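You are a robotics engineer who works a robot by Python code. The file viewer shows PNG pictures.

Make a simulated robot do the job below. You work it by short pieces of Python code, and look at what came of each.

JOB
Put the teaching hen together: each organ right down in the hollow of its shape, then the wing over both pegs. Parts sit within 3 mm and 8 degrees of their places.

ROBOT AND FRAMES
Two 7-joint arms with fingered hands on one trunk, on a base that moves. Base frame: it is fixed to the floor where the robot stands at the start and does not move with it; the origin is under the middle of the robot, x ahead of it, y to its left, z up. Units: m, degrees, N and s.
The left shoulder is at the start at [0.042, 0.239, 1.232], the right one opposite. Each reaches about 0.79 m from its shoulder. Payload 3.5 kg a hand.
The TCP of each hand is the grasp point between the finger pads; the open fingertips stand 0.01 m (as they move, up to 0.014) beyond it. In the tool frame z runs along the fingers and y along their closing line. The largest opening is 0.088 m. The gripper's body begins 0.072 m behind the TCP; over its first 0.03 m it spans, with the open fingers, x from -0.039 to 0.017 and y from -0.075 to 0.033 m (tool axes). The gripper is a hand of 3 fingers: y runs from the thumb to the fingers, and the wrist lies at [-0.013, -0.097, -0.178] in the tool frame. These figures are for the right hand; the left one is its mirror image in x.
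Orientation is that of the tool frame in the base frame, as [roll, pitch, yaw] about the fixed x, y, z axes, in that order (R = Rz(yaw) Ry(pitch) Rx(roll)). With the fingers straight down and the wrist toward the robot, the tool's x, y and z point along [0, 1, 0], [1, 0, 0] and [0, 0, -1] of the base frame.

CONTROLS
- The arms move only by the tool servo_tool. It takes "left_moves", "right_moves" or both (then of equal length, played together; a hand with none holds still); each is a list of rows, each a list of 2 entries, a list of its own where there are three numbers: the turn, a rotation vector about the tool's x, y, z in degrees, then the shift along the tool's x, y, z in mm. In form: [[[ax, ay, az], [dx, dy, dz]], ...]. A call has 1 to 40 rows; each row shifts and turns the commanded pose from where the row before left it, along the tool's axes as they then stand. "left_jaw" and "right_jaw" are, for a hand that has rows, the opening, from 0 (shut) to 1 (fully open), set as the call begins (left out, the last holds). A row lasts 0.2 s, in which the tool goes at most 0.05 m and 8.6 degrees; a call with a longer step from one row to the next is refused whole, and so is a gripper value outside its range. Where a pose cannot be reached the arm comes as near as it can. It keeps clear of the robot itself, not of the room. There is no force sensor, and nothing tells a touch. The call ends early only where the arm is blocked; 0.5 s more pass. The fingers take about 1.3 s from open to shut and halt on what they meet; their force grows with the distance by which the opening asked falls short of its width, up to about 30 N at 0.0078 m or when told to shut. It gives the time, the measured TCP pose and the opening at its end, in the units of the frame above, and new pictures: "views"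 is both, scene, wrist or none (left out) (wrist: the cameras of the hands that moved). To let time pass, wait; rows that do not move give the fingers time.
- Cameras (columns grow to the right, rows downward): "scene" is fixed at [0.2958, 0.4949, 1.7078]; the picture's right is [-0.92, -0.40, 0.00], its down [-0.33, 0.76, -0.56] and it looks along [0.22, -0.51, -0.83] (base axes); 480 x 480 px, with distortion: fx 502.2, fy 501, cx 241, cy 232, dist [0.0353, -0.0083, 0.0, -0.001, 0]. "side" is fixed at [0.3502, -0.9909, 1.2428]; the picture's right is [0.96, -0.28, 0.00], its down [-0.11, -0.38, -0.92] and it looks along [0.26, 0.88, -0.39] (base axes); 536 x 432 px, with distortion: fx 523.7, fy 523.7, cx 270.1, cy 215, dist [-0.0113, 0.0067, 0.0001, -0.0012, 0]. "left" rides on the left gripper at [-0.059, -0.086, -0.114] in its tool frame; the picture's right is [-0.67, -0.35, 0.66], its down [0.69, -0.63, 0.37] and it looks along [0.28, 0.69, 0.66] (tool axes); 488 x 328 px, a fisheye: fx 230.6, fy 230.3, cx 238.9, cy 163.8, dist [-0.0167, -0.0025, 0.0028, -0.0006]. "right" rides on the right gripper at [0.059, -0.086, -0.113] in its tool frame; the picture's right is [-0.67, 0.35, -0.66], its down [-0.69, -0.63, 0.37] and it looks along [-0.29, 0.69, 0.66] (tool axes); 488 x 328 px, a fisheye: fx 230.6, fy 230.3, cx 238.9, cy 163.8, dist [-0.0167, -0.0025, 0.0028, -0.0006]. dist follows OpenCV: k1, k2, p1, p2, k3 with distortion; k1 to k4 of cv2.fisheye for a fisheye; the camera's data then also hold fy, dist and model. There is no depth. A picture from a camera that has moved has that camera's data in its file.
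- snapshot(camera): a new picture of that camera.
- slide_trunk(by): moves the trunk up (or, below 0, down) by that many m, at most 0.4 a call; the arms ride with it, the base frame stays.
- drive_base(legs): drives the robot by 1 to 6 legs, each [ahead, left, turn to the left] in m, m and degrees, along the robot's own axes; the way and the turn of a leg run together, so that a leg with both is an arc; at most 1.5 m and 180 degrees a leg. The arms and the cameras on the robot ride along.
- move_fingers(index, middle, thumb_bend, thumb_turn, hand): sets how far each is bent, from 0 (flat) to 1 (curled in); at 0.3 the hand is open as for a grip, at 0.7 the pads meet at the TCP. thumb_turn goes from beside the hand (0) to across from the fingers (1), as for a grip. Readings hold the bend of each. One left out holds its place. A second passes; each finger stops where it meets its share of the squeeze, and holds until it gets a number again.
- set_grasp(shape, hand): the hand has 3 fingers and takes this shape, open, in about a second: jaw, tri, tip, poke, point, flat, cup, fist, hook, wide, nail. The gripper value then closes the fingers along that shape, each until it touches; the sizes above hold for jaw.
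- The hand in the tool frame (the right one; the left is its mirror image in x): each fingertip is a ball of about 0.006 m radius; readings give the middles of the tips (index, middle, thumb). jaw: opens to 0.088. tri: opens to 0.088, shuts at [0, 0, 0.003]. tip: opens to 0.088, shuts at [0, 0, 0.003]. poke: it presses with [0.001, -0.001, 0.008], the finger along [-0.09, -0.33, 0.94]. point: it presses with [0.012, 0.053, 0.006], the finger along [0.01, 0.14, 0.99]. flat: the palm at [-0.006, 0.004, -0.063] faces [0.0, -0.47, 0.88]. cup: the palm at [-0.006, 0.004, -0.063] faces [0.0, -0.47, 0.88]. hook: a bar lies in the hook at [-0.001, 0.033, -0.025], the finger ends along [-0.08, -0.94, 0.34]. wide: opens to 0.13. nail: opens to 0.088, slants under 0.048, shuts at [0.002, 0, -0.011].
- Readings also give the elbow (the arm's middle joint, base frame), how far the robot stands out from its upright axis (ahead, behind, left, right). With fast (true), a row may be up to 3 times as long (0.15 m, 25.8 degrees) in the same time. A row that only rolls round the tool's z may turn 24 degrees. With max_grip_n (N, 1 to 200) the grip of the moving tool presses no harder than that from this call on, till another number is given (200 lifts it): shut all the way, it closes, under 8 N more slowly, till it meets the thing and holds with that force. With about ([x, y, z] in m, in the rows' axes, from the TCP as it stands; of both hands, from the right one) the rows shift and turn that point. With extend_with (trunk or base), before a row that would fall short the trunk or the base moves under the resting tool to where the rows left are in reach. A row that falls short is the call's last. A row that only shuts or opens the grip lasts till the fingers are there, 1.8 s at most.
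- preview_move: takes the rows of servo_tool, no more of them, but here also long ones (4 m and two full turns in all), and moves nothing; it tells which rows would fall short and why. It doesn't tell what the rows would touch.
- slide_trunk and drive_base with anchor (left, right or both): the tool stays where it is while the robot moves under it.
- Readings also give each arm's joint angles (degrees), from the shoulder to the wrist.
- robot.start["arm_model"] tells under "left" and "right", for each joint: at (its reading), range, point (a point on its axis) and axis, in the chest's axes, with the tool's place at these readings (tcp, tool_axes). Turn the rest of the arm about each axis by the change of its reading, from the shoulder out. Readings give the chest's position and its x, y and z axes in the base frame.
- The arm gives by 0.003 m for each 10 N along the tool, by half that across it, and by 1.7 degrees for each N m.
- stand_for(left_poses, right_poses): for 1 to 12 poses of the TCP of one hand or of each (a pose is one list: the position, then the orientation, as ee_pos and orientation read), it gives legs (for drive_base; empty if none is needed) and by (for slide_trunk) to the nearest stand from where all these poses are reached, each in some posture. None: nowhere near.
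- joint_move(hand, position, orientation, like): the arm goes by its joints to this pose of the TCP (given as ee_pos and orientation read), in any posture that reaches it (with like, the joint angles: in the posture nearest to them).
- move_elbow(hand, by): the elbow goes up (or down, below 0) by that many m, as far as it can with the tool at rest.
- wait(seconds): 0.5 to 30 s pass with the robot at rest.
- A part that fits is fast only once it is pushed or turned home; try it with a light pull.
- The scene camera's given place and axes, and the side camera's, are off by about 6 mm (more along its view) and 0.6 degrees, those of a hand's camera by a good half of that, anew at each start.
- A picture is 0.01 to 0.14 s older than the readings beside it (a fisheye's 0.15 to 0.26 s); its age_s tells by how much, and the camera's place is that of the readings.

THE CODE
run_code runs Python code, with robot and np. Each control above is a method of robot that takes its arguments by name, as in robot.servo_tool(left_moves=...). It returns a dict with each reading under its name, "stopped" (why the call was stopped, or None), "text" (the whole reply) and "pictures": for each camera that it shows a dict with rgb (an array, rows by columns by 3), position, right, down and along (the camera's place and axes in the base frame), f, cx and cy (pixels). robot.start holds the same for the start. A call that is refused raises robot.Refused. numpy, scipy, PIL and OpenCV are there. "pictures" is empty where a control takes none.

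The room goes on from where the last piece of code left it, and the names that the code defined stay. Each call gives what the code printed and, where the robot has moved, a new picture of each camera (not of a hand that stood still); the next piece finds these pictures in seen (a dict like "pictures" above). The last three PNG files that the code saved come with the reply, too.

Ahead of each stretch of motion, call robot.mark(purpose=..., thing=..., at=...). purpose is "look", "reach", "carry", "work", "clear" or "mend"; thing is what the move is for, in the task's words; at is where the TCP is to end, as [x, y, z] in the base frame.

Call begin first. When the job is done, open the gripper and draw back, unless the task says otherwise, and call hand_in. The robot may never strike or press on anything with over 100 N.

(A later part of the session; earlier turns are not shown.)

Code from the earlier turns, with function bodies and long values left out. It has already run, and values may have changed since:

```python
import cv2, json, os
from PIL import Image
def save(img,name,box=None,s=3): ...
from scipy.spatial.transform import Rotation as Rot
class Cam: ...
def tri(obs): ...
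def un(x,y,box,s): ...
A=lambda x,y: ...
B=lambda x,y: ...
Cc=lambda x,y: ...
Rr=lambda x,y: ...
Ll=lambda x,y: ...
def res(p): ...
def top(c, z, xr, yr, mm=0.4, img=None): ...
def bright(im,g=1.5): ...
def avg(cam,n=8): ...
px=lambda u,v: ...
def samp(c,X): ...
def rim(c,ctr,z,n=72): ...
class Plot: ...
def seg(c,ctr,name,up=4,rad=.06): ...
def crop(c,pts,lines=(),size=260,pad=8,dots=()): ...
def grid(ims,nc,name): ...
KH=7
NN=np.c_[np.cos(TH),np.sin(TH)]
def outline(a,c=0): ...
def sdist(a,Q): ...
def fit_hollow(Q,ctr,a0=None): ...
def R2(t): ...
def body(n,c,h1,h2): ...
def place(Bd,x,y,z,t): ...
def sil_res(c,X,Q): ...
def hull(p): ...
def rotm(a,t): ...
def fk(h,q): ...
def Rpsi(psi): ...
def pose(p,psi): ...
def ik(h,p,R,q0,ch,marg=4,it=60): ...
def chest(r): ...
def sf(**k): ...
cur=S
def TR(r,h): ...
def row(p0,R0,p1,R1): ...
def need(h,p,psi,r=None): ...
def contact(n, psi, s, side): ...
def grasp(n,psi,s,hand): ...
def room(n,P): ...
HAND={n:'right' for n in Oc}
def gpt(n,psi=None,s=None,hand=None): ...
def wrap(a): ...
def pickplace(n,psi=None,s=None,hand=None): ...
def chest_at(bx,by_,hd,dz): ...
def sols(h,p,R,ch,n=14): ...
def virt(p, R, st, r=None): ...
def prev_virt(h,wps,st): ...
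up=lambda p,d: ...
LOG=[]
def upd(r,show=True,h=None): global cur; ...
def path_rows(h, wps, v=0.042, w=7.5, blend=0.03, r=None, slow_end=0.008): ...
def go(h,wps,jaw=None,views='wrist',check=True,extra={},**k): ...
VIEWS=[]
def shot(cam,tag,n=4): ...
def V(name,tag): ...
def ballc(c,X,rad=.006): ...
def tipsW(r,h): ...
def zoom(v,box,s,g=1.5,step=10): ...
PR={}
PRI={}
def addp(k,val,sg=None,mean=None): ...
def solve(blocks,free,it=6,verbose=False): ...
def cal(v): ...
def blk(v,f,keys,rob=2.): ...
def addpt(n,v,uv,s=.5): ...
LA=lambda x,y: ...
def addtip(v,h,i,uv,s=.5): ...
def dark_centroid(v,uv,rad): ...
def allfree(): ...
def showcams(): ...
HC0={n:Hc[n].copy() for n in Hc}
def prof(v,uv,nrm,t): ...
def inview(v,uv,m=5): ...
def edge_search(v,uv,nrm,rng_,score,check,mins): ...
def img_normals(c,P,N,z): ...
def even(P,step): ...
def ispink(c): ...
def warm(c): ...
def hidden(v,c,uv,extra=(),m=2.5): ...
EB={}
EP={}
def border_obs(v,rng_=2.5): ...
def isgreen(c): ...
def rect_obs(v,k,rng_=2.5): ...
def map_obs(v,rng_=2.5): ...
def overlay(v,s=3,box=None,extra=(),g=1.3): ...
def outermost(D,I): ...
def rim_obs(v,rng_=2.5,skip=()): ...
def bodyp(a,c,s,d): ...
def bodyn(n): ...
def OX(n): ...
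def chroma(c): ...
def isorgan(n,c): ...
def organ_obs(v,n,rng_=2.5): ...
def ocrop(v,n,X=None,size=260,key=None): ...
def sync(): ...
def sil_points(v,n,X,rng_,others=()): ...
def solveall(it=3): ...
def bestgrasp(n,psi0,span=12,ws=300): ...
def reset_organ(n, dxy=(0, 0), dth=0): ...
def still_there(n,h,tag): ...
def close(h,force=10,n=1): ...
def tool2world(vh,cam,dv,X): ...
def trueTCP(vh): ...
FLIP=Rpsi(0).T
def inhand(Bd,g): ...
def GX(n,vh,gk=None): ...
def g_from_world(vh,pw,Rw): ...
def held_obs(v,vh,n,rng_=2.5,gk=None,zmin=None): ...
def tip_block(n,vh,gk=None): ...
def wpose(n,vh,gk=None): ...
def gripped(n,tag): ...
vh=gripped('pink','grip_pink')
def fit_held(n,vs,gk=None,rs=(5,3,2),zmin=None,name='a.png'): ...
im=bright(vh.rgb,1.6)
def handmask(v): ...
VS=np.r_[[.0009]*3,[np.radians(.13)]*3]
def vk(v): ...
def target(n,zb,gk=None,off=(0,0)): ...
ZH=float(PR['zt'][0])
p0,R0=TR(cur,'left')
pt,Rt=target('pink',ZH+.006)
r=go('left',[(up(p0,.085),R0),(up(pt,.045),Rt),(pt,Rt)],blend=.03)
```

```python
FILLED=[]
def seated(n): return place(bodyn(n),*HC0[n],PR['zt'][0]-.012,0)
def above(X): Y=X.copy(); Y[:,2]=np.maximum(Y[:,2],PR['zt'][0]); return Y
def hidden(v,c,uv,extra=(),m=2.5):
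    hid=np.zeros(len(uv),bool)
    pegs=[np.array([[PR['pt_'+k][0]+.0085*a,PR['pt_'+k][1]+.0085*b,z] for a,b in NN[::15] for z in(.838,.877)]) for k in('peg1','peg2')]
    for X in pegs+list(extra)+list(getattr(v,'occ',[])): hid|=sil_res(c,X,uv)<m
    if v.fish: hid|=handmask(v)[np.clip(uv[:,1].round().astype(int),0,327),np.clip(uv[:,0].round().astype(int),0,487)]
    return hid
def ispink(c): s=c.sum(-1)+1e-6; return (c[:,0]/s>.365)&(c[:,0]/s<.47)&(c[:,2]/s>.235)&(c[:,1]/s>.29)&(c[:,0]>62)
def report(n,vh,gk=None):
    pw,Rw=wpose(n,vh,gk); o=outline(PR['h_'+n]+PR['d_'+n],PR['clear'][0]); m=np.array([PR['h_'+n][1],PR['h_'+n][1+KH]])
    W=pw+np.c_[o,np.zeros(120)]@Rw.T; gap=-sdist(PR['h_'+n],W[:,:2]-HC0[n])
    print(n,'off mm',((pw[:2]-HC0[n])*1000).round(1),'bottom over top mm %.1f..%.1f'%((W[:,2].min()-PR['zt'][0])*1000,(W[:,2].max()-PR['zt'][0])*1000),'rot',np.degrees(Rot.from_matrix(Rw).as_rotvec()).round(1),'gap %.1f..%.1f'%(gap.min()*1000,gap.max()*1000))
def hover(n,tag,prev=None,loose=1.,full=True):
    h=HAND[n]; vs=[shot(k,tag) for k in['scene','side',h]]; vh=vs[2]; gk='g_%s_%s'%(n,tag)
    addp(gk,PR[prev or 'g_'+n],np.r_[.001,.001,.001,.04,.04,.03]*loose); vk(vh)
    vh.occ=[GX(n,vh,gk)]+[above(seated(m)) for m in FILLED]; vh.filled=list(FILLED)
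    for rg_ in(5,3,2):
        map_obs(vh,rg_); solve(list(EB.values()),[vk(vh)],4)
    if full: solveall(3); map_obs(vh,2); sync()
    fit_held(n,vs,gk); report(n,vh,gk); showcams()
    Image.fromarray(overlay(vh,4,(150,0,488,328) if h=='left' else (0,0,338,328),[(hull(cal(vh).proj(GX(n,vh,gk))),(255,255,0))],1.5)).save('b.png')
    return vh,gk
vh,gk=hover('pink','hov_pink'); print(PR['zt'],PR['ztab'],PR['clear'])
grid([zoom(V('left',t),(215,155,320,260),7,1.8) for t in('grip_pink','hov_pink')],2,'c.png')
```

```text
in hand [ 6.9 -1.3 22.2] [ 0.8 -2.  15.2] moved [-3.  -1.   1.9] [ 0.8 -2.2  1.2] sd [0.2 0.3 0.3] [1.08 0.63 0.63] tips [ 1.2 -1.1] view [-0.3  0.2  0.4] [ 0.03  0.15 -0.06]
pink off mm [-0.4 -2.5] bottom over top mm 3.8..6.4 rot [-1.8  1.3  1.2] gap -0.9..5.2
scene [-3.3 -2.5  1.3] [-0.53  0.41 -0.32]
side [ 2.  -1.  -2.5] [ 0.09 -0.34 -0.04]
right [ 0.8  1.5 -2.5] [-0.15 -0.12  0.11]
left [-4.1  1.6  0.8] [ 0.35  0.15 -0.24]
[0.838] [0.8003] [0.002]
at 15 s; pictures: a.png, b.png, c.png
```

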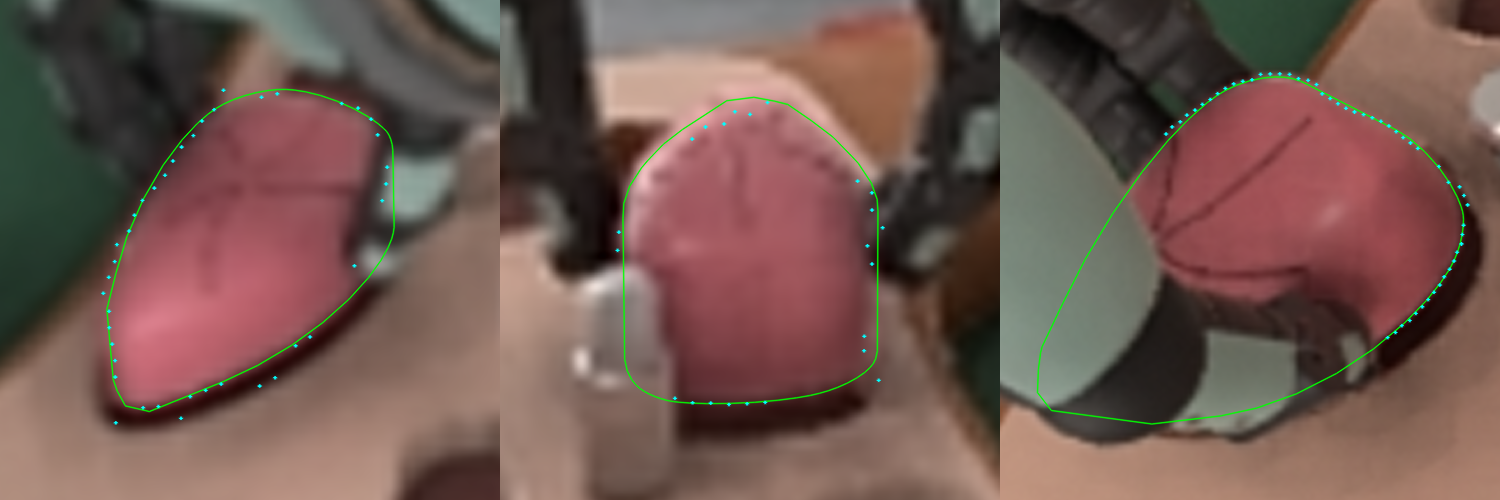

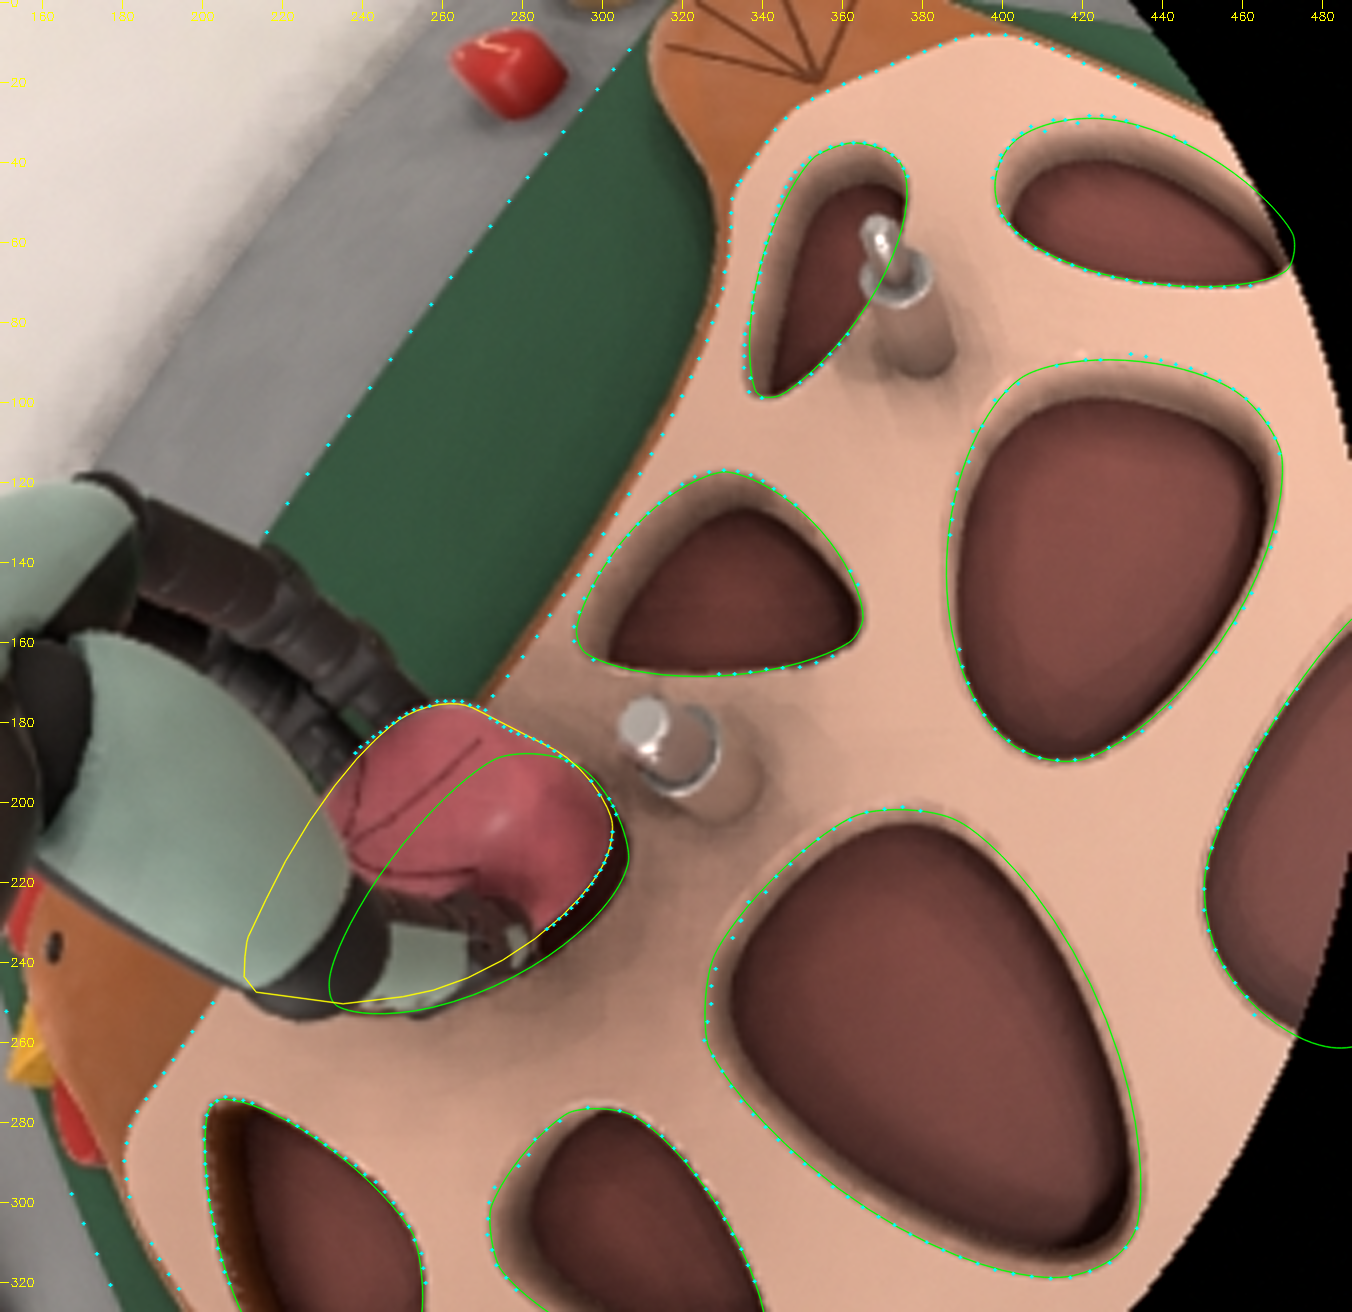

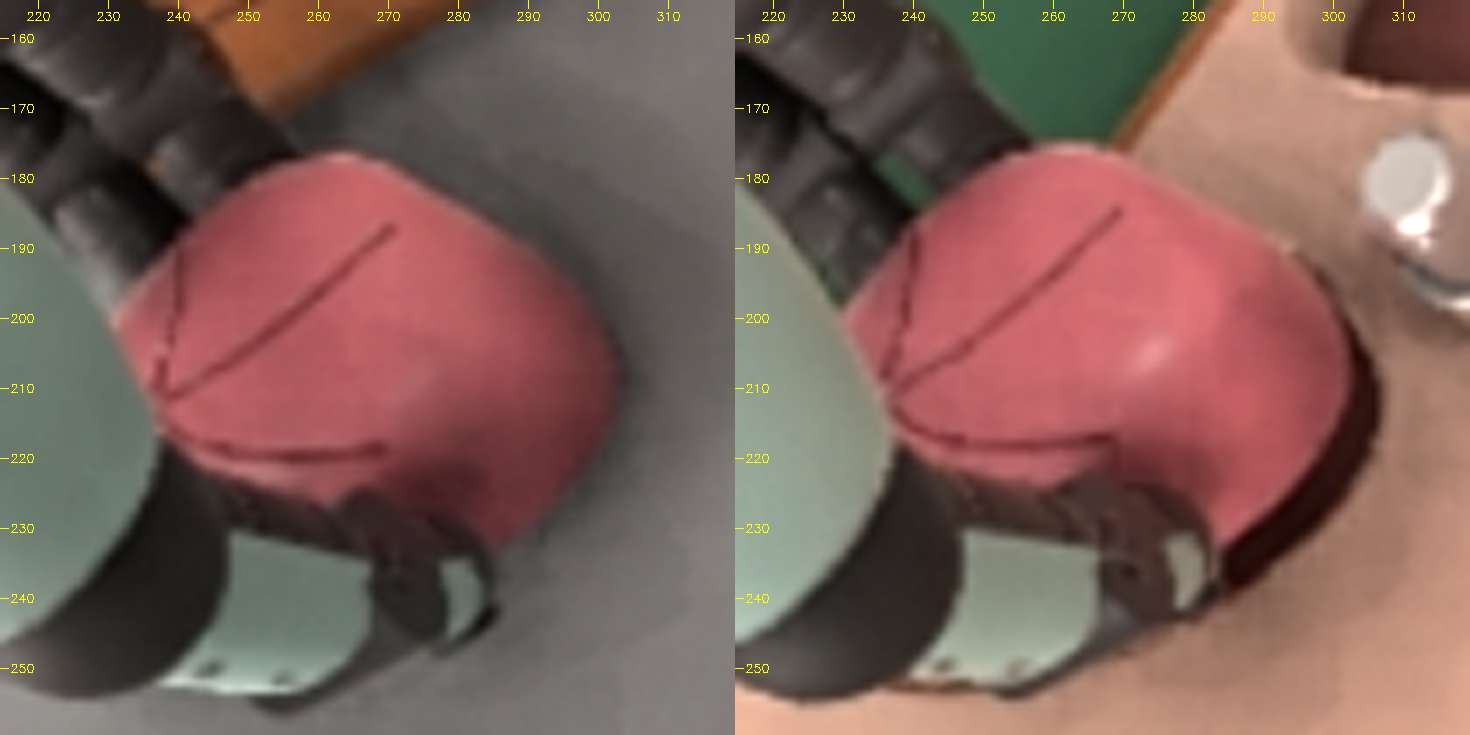

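```python
def rimW(n): return np.c_[outline(PR['h_'+n])+HC0[n],np.full(120,PR['zt'][0])]
def check(n,tag,gk,size=620,name='a.png'):
    vs=[V(k,tag) for k in['scene','side',HAND[n]]]; X=GX(n,vs[2],gk); ims=[];raw=[]
    for v in vs:
        c=cal(v); h=hull(c.proj(X)); rm=c.proj(rimW(n)); ims.append(crop(c,np.vstack([h,rm]),[(h,(255,255,0)),(rm,(0,255,0))],size,5)); raw.append(crop(c,np.vstack([h,rm]),[],size,5))
    grid(ims+[bright(x,1.2) for x in raw],3,name)
check('pink','hov_pink',gk)
print(PR['g_pink'],PR[gk],PR['h_pink'],PR['d_pink'],PR['s_pink'],sep='\n')
ims=[]
for v in [V('scene','prepink'),V('left','standA'),V('left','start')]:
    c=cal(v); rm=c.proj(rimW('pink')); ims.append(crop(c,rm,[(rm,(0,255,0))],620,5,dots=[(EP.get((v.name,v.tag,'h_pink'),np.zeros((0,2))),(0,255,255))]))
grid(ims,3,'b.png')
```

```text
[ 0.01   -0.0003  0.0208  0.0006  0.0031  0.2333]
[ 0.0069 -0.0013  0.0222  0.0136 -0.0345  0.2647]
[ 0.0292 -0.0009 -0.0061 -0.0014 -0.0003 -0.0005 -0.0001 -0.0001  0.0022  0.0049 -0.002   0.0006 -0.0002 -0.      0.0001]
[ 0.0003 -0.      0.0002  0.0001 -0.     -0.0001 -0.0001 -0.      0.     -0.0002  0.0001  0.      0.0002 -0.0002 -0.0003]
[0.023 0.004]
at 15 s; pictures: a.png, b.png
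```

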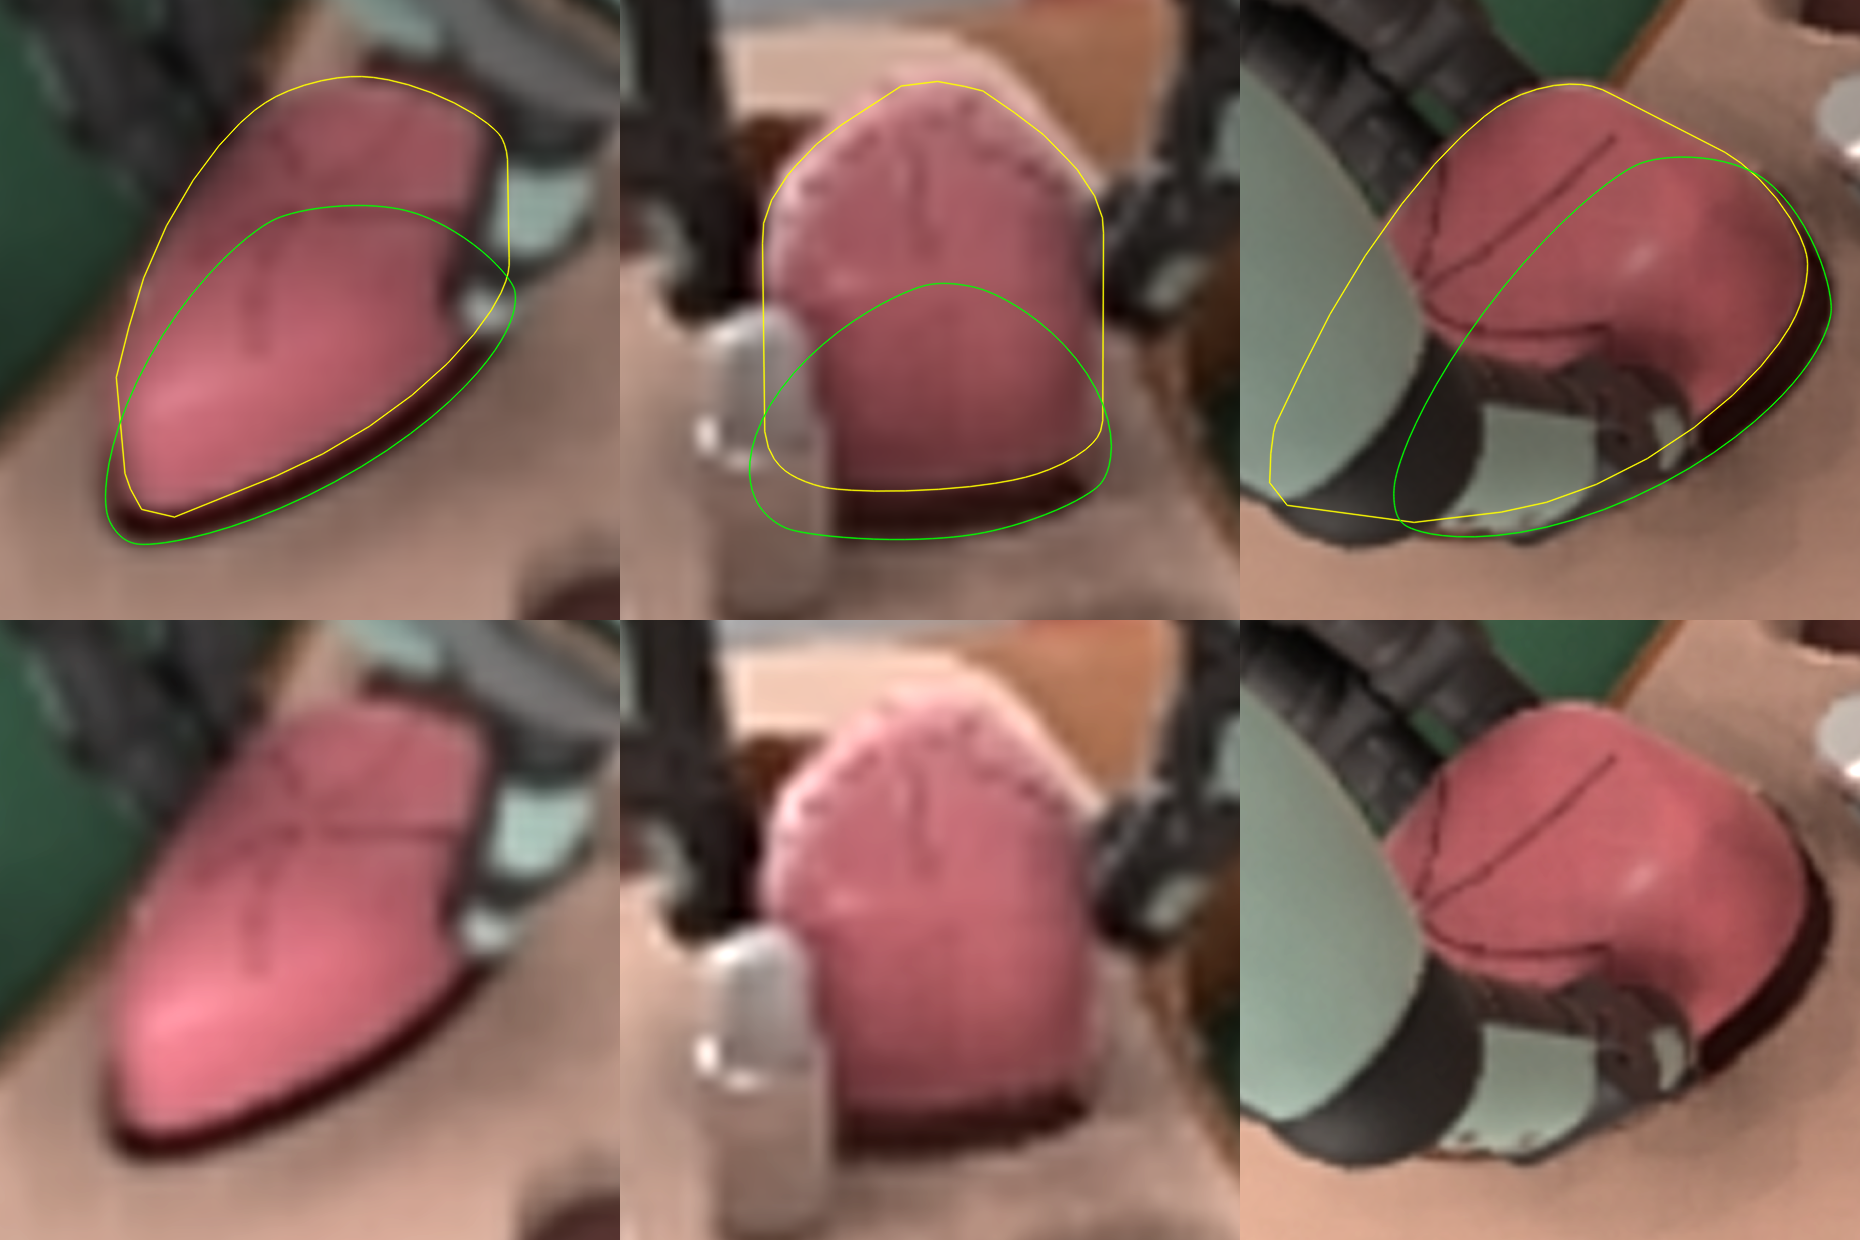

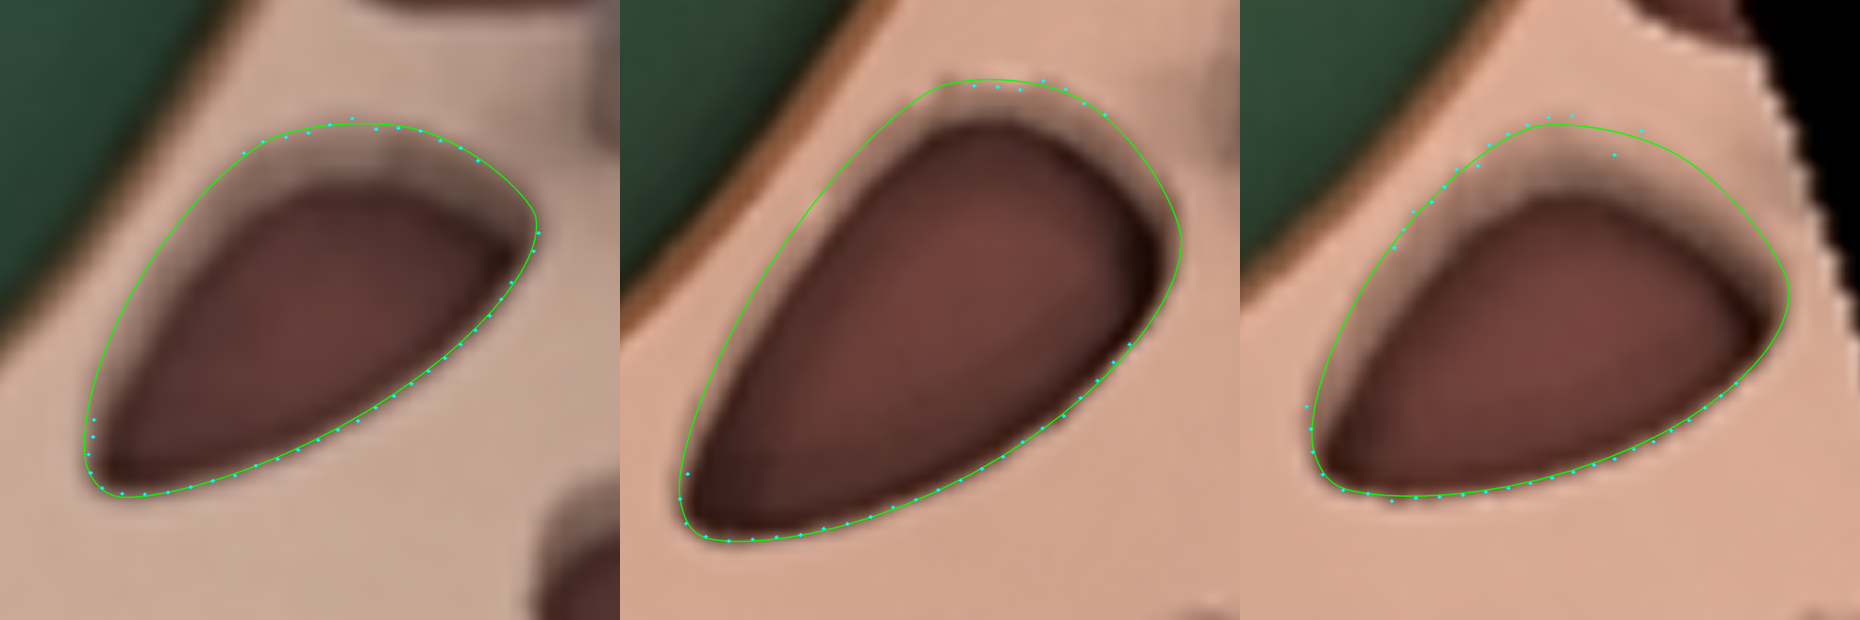

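```python
ims=[]
for t in('grip_pink','hov_pink'):
    v=V('left',t); c=cal(v); h1=hull(c.proj(GX('pink',v,'g_pink'))); h2=hull(c.proj(GX('pink',v,gk)))
    ims.append(crop(c,np.array([[215,165.],[315,260]]),[(h1,(0,255,0)),(h2,(255,255,0))],800,2))
grid(ims,2,'a.png')
report('pink',vh,'g_pink'); report('pink',vh,gk)
for k,b in EB.items():
    if 'g_pink' in k[2]: r_=b[0](*[PR[x] for x in b[1]]); print(k,len(r_),r_.mean().round(2),r_.std().round(2))
```

```text
pink off mm [1.3 0.3] bottom over top mm 6.5..6.7 rot [ 0.1  0.  -0.6] gap -0.7..3.4
pink off mm [-0.4 -2.5] bottom over top mm 3.8..6.4 rot [-1.8  1.3  1.2] gap -0.9..5.2
('scene', 'grip_pink', 'g_pink') 43 -0.05 0.34
('side', 'grip_pink', 'g_pink') 29 -0.14 0.6
('left', 'grip_pink', 'g_pink') 55 0.01 0.28
('scene', 'hov_pink', 'g_pink_hov_pink') 41 0.07 1.22
('side', 'hov_pink', 'g_pink_hov_pink') 23 -0.63 1.08
('left', 'hov_pink', 'g_pink_hov_pink') 53 0.25 0.55
at 15 s; pictures: a.png
```

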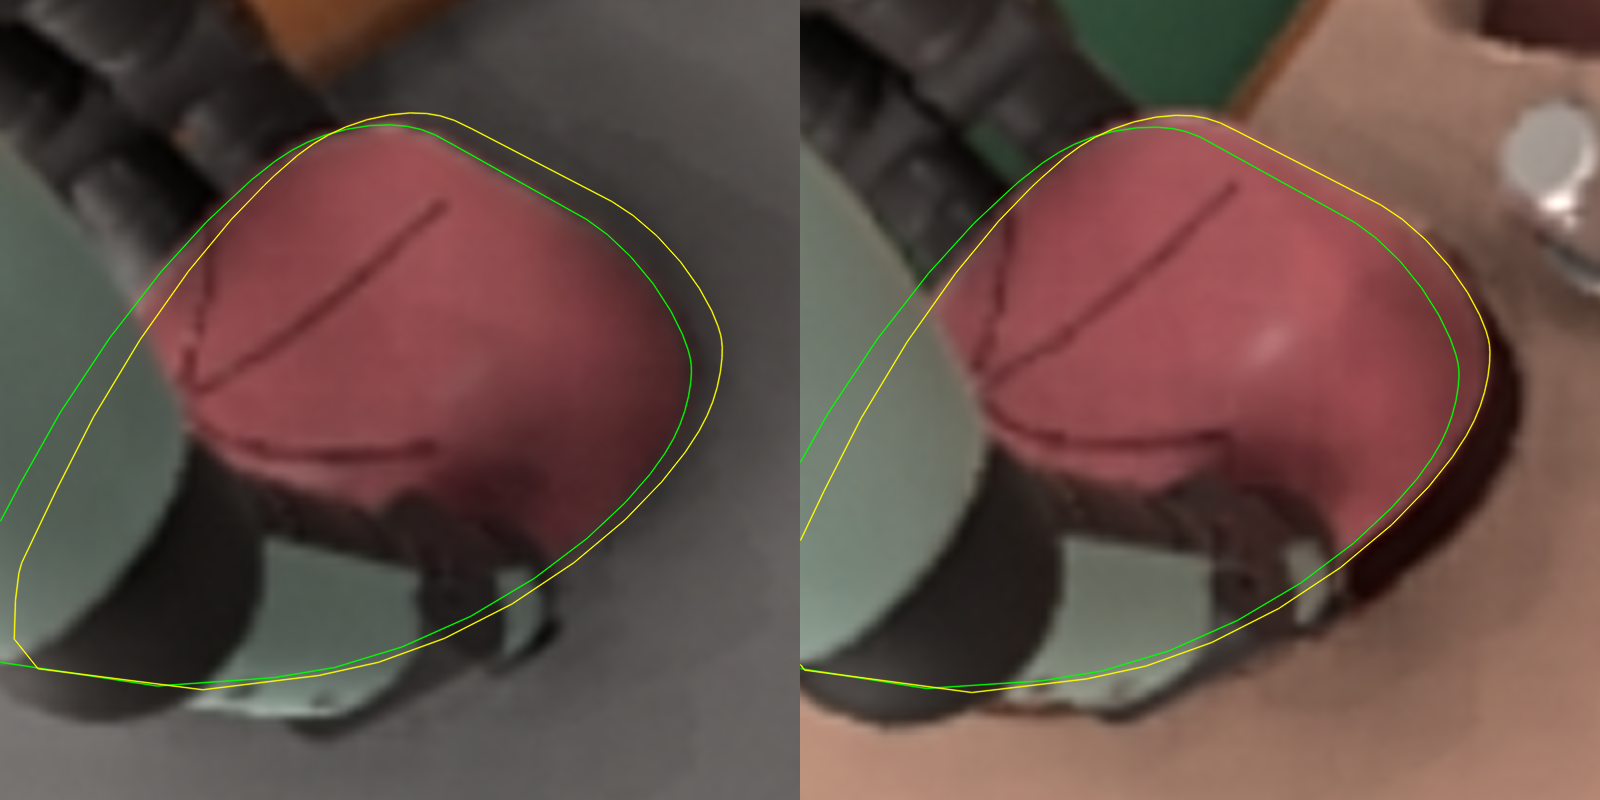

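```python
for v in VIEWS:
    if v.fish:
        p,R=TR(v.r,v.name); print(v.name,v.tag,(R.T@(v.pos-p)*1000).round(1),np.degrees(Rot.from_matrix(v.R@R).as_rotvec()).round(2))
s_=robot.snapshot(camera='left'); print(s_['text'],s_['taken'],s_['pictures']['left']['position'],seen['left']['position'],r['pictures']['left']['position'])
print(open('now.json').read()[:1500])
```

```text
right start [  58.3  -86.9 -113.4] [  41.56  -46.71 -130.85]
left start [ -58.8  -85.  -114.4] [ 41.47  47.02 130.94]
right standA [  59.4  -86.2 -113.1] [  41.92  -46.92 -130.68]
left standA [ -59.8  -86.5 -115. ] [ 41.42  47.02 130.8 ]
left prepink [ -60.1  -85.6 -114.6] [ 41.4   46.91 130.91]
left miss [ -60.5  -87.3 -114.8] [ 41.74  46.79 130.83]
left prepink2 [ -58.8  -86.4 -114.2] [ 41.45  46.72 130.91]
left atpink [ -58.7  -85.1 -116.6] [ 41.64  46.73 130.66]
left grip_pink [ -58.7  -85.1 -116.6] [ 41.65  46.72 130.66]
left hov_pink [ -60.3  -86.1 -114.5] [ 41.43  46.94 130.76]
taken  [ 0.4627 -0.1664  0.9801] [ 0.4627 -0.1664  0.9801] [ 0.4627 -0.1664  0.9801]
{"scene": "pics/230_scene", "right": "pics/230_right", "left": "pics/230_left", "side": "pics/230_side"}
at 15 s; pictures: none, as the robot has not moved
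```

```python
MOUNT={}
for h,t in(('left',[-.0594,-.0861,-.1143]),('right',[.059,-.0862,-.1132])):
    Rm=Rot.from_matrix([v.R@TR(v.r,h)[1] for v in VIEWS if v.name==h]).mean().as_matrix(); MOUNT[h]=(np.array(t),Rm)
def rigid(v):
    if not v.fish or hasattr(v,'rigid'): return v
    h=v.name; t,Rm=MOUNT[h]; p,R=TR(v.r,h); R2_=v.R.T@Rm
    R=Rot.from_matrix([R,R2_]).mean().as_matrix(); p=(p+v.pos-R@t)/2
    v.r=dict(v.r); v.r[h+'_ee_pos']=p.tolist(); v.r[h+'_orientation']=Rot.from_matrix(R).as_euler('xyz',degrees=True).tolist()
    v.pos=p+R@t; v.R=Rm@R.T; v.rigid=True; return v
for v in VIEWS: rigid(v)
def shot(cam,tag,n=4):
    p=avg(cam,n); c=Cam(p); c.name=cam; c.tag=tag; c.r=dict(LOG[-1]); VIEWS.append(rigid(c)); return c
VS=np.r_[[.0006]*3,[np.radians(.1)]*3]
for k in PR:
    if k.startswith('v_'): PRI[k]=(np.zeros(6),VS)
for k in list(EB):
    if k[2]==gk: EB.pop(k)
sd=solveall(5); sync(); showcams(); print(PR['zt'],PR['zb'],PR['ztab'],PR['clear'],PR['tipoff'])
for k in PR:
    if k.startswith('v_'): print(k,(PR[k][:3]*1000).round(2),np.degrees(PR[k][3:]).round(2))
fit_held('pink',[V(k,'grip_pink') for k in['scene','side','left']],rs=(2.5,))
addp(gk,PR['g_pink'],np.r_[.001,.001,.001,.04,.04,.03])
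fit_held('pink',[V(k,'hov_pink') for k in['scene','side','left']],gk); report('pink',vh,gk)
check('pink','hov_pink',gk)
```

```text
scene [-3.6 -2.5  1.4] [-0.55  0.39 -0.33]
side [ 1.8 -1.6 -2.4] [ 0.08 -0.35 -0.05]
right [ 1.3  1.  -3.2] [-0.15 -0.14  0.11]
left [-4.4  0.9  0.3] [ 0.31  0.13 -0.22]
[0.8388] [0.814] [0.8012] [0.0021] [ 0.0005  0.0003 -0.0002]
v_none [0. 0. 0.] [0. 0. 0.]
v_right_start [-0.23 -0.04 -0.48] [-0.1  -0.03  0.04]
v_left_start [-0.24  0.24 -0.59] [-0.03 -0.05  0.01]
v_left_standA [ 0.76 -0.44  0.96] [ 0.06 -0.08 -0.02]
v_left_prepink [-0.02  0.44 -0.35] [ 0.03 -0.01  0.07]
v_right_standA [ 0.57 -0.11  0.3 ] [ 0.05 -0.02 -0.01]
v_left_miss [0. 0. 0.] [0. 0. 0.]
v_left_prepink2 [-0.02  0.05 -0.32] [ 0.01 -0.   -0.01]
v_left_atpink [0. 0. 0.] [0. 0. 0.]
v_left_grip_pink [ 0.29 -0.32  0.36] [-0.03 -0.02  0.01]
v_left_hov_pink [-0.33  0.15  0.16] [ 0.03  0.12 -0.09]
in hand [ 8.4 -1.4 21.2] [-0.2  0.2 13.5] moved [-0.  -0.1 -0.1] [-0.1  0.   0. ] sd [0.18 0.3  0.38] [0.58 0.52 0.67] tips [ 0.6 -0.9] view [ 0.2 -0.3  0.4] [-0.03 -0.01  0.  ]
in hand [ 7.3 -1.6 21.7] [ 2.5 -2.8 15.3] moved [-1.1 -0.2  0.5] [ 2.6 -3.1  1.8] sd [0.21 0.33 0.29] [1.15 0.61 0.66] tips [ 1.5 -1.4] view [-0.3  0.2  0.2] [ 0.02  0.12 -0.08]
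pink off mm [-0.9 -2.5] bottom over top mm 3.0..7.1 rot [-2.2  3.1  1.3] gap -1.2..5.6
at 15 s; pictures: a.png
```

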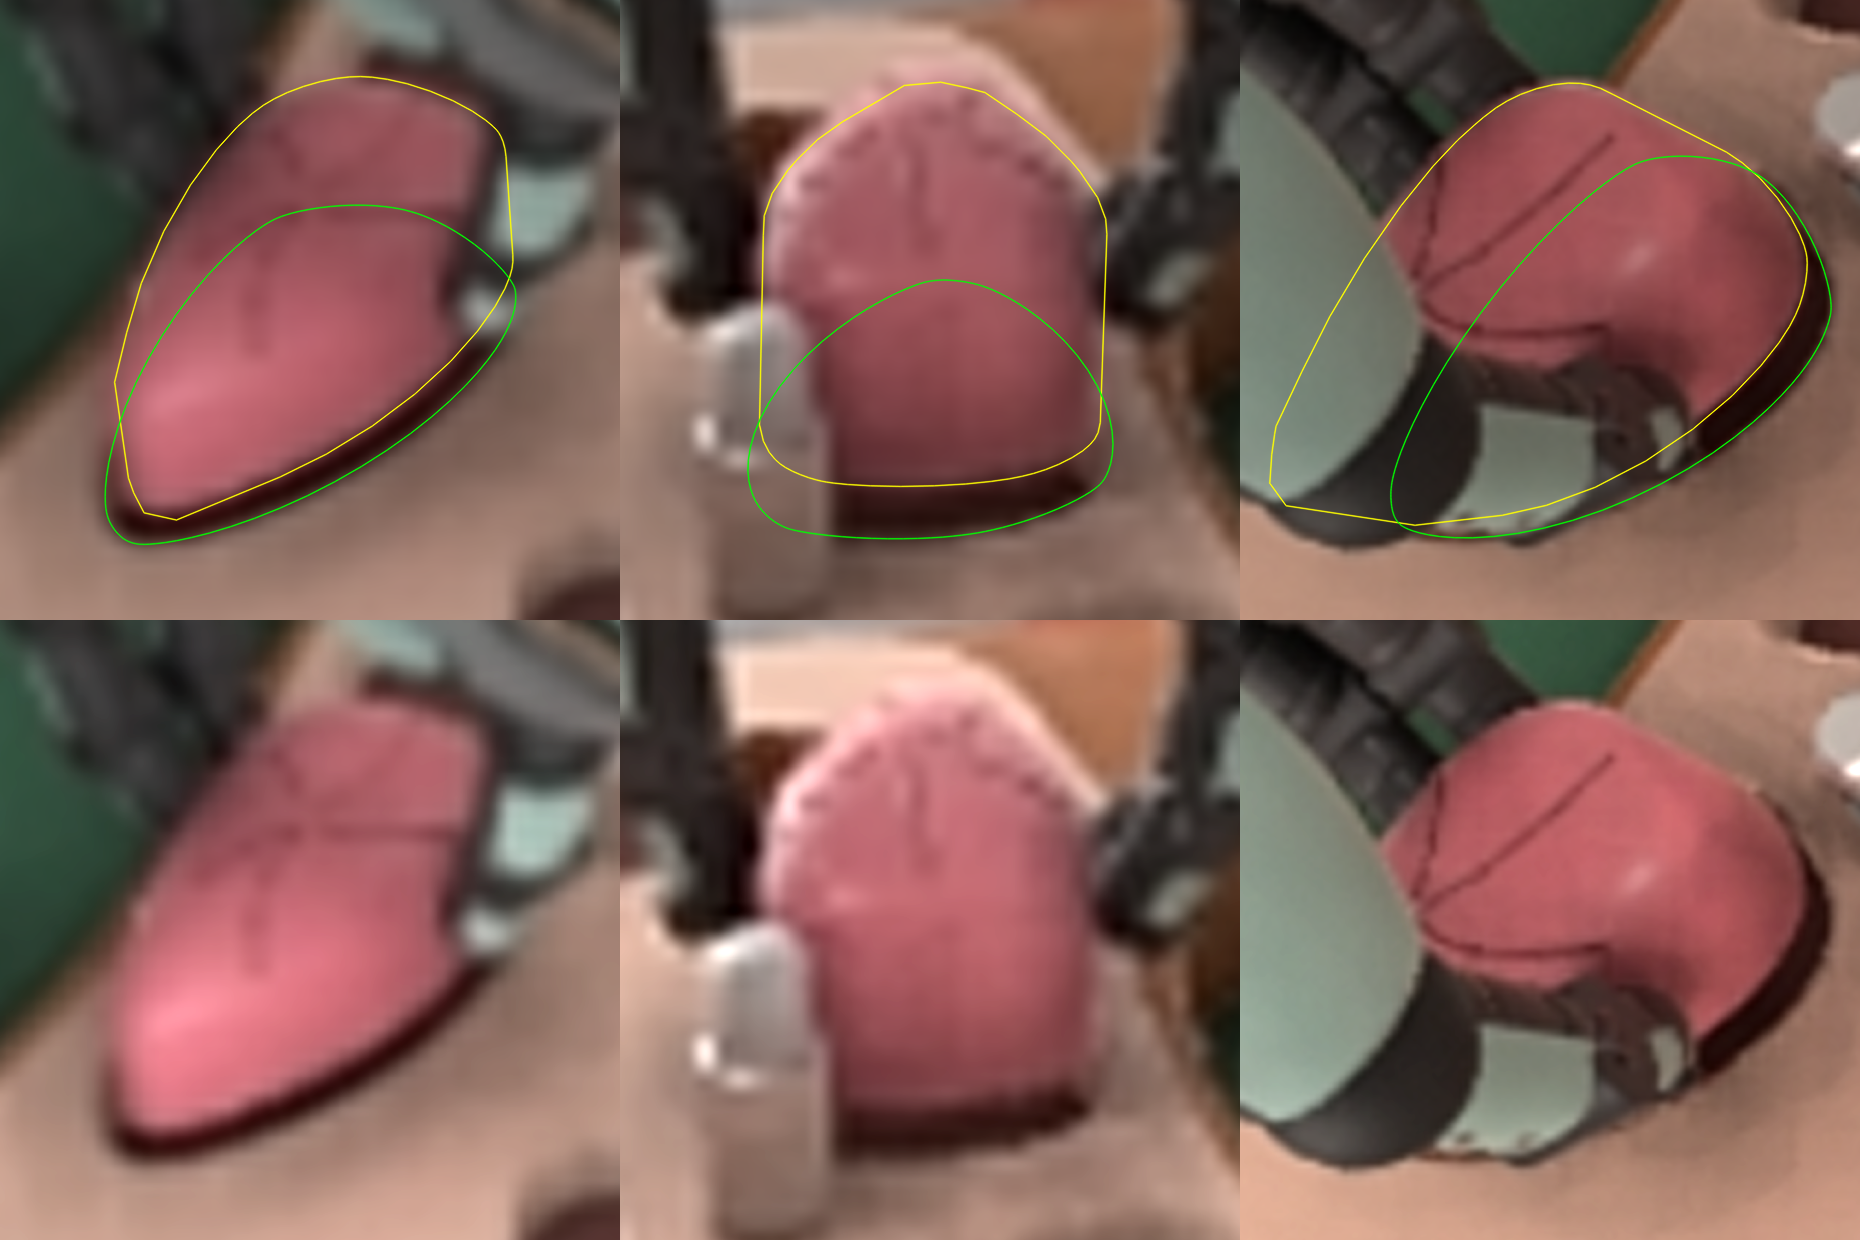

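```python
def asr(h,p,R): return {h+'_ee_pos':list(p),h+'_orientation':Rot.from_matrix(R).as_euler('xyz',degrees=True).tolist()}
def lower(n,vh,gk,depth=.0115,z0=.0035):
    h=HAND[n]; st=asr(h,*trueTCP(vh)); p0,R0=TR(st,h); p1,R1=target(n,PR['zt'][0]+z0,gk); p2,_=target(n,PR['zt'][0]-depth,gk)
    T=p2+np.array(cur[h+'_fingertips'])@R1.T; print('tip clearance mm',((T[:,2]-.006-PR['zt'][0])*1000).round(1))
    m=max(1,int(np.ceil(np.degrees(Rot.from_matrix(R0.T@R1).magnitude())/3)),int(np.ceil(np.linalg.norm(p1-p0)/.004)))
    rr=row(p0,R0,p1,R1); rows=[[[x/m for x in rr[0]],[x/m for x in rr[1]]]]*m
    d=R1.T@(p2-p1)*1000
    for f in(.12,.2,.26,.26,.16): rows.append([[0,0,0],list(map(float,d*f))])
    r=robot.servo_tool(**{h+'_moves':rows},views='wrist'); upd(r,h=h); print('  aim',p2,'err',((TR(r,h)[0]-p2)*1000).round(1)); return r
PR[gk][3]*=.5
r=lower('pink',vh,gk)
def inside(n,tag,gk):
    h=HAND[n]; vs=[shot(k,tag) for k in['scene','side',h]]; vh=vs[2]; g2='g_%s_%s'%(n,tag); addp(g2,PR[gk],np.r_[.001,.001,.001,.03,.03,.03]); vk(vh)
    vh.occ=[GX(n,vh,g2)]+[above(seated(m)) for m in FILLED]; vh.filled=list(FILLED)+[n]
    for rg_ in(5,3,2): map_obs(vh,rg_); solve(list(EB.values()),[vk(vh)],4)
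    fit_held(n,vs,g2,zmin=PR['zt'][0]); report(n,vh,g2); check(n,tag,g2)
    for k in list(EB):
        if k[2]==g2: EB.pop(k)
    return vh,g2
vh,g2=inside('pink','in_pink',gk)
```

```text
tip clearance mm [1.  2.  0.6]
left [0.5595, -0.1293, 0.8504] [179.0, -2.6, 74.5] psi -15.5 w 0.0323 q [40.0, 11.6, -42.2, 83.4, 30.8, -89.8, 73.1] elbow [0.3131, 0.1479, 1.0035]
  tips [[-0.0059, 0.021, 0.003], [0.0088, 0.0199, 0.0027], [-0.0008, -0.0266, 0.0026]]
  t 16.6 base [0.0369, -0.0667, -10.0] chest [0.0275, -0.0638, 1.2296] pitch 3.5
  aim [ 0.5608 -0.1273  0.8486] err [-1.3 -2.   1.8]
in hand [ 8.9 -1.4 20.5] [ 1.6  0.1 15.7] moved [ 1.6  0.2 -1.2] [0.4 2.9 0.4] sd [0.39 0.37 0.41] [1.19 0.93 0.89] tips [ 1.7 -1.3] view [-1.3  0.5 -0.8] [0.12 0.1  0.1 ]
pink off mm [-1.   0.8] bottom over top mm -8.2..-4.8 rot [ 2.8 -0.3  0.4] gap -1.4..3.1
at 17 s; pictures: scene, left, side, a.png
```

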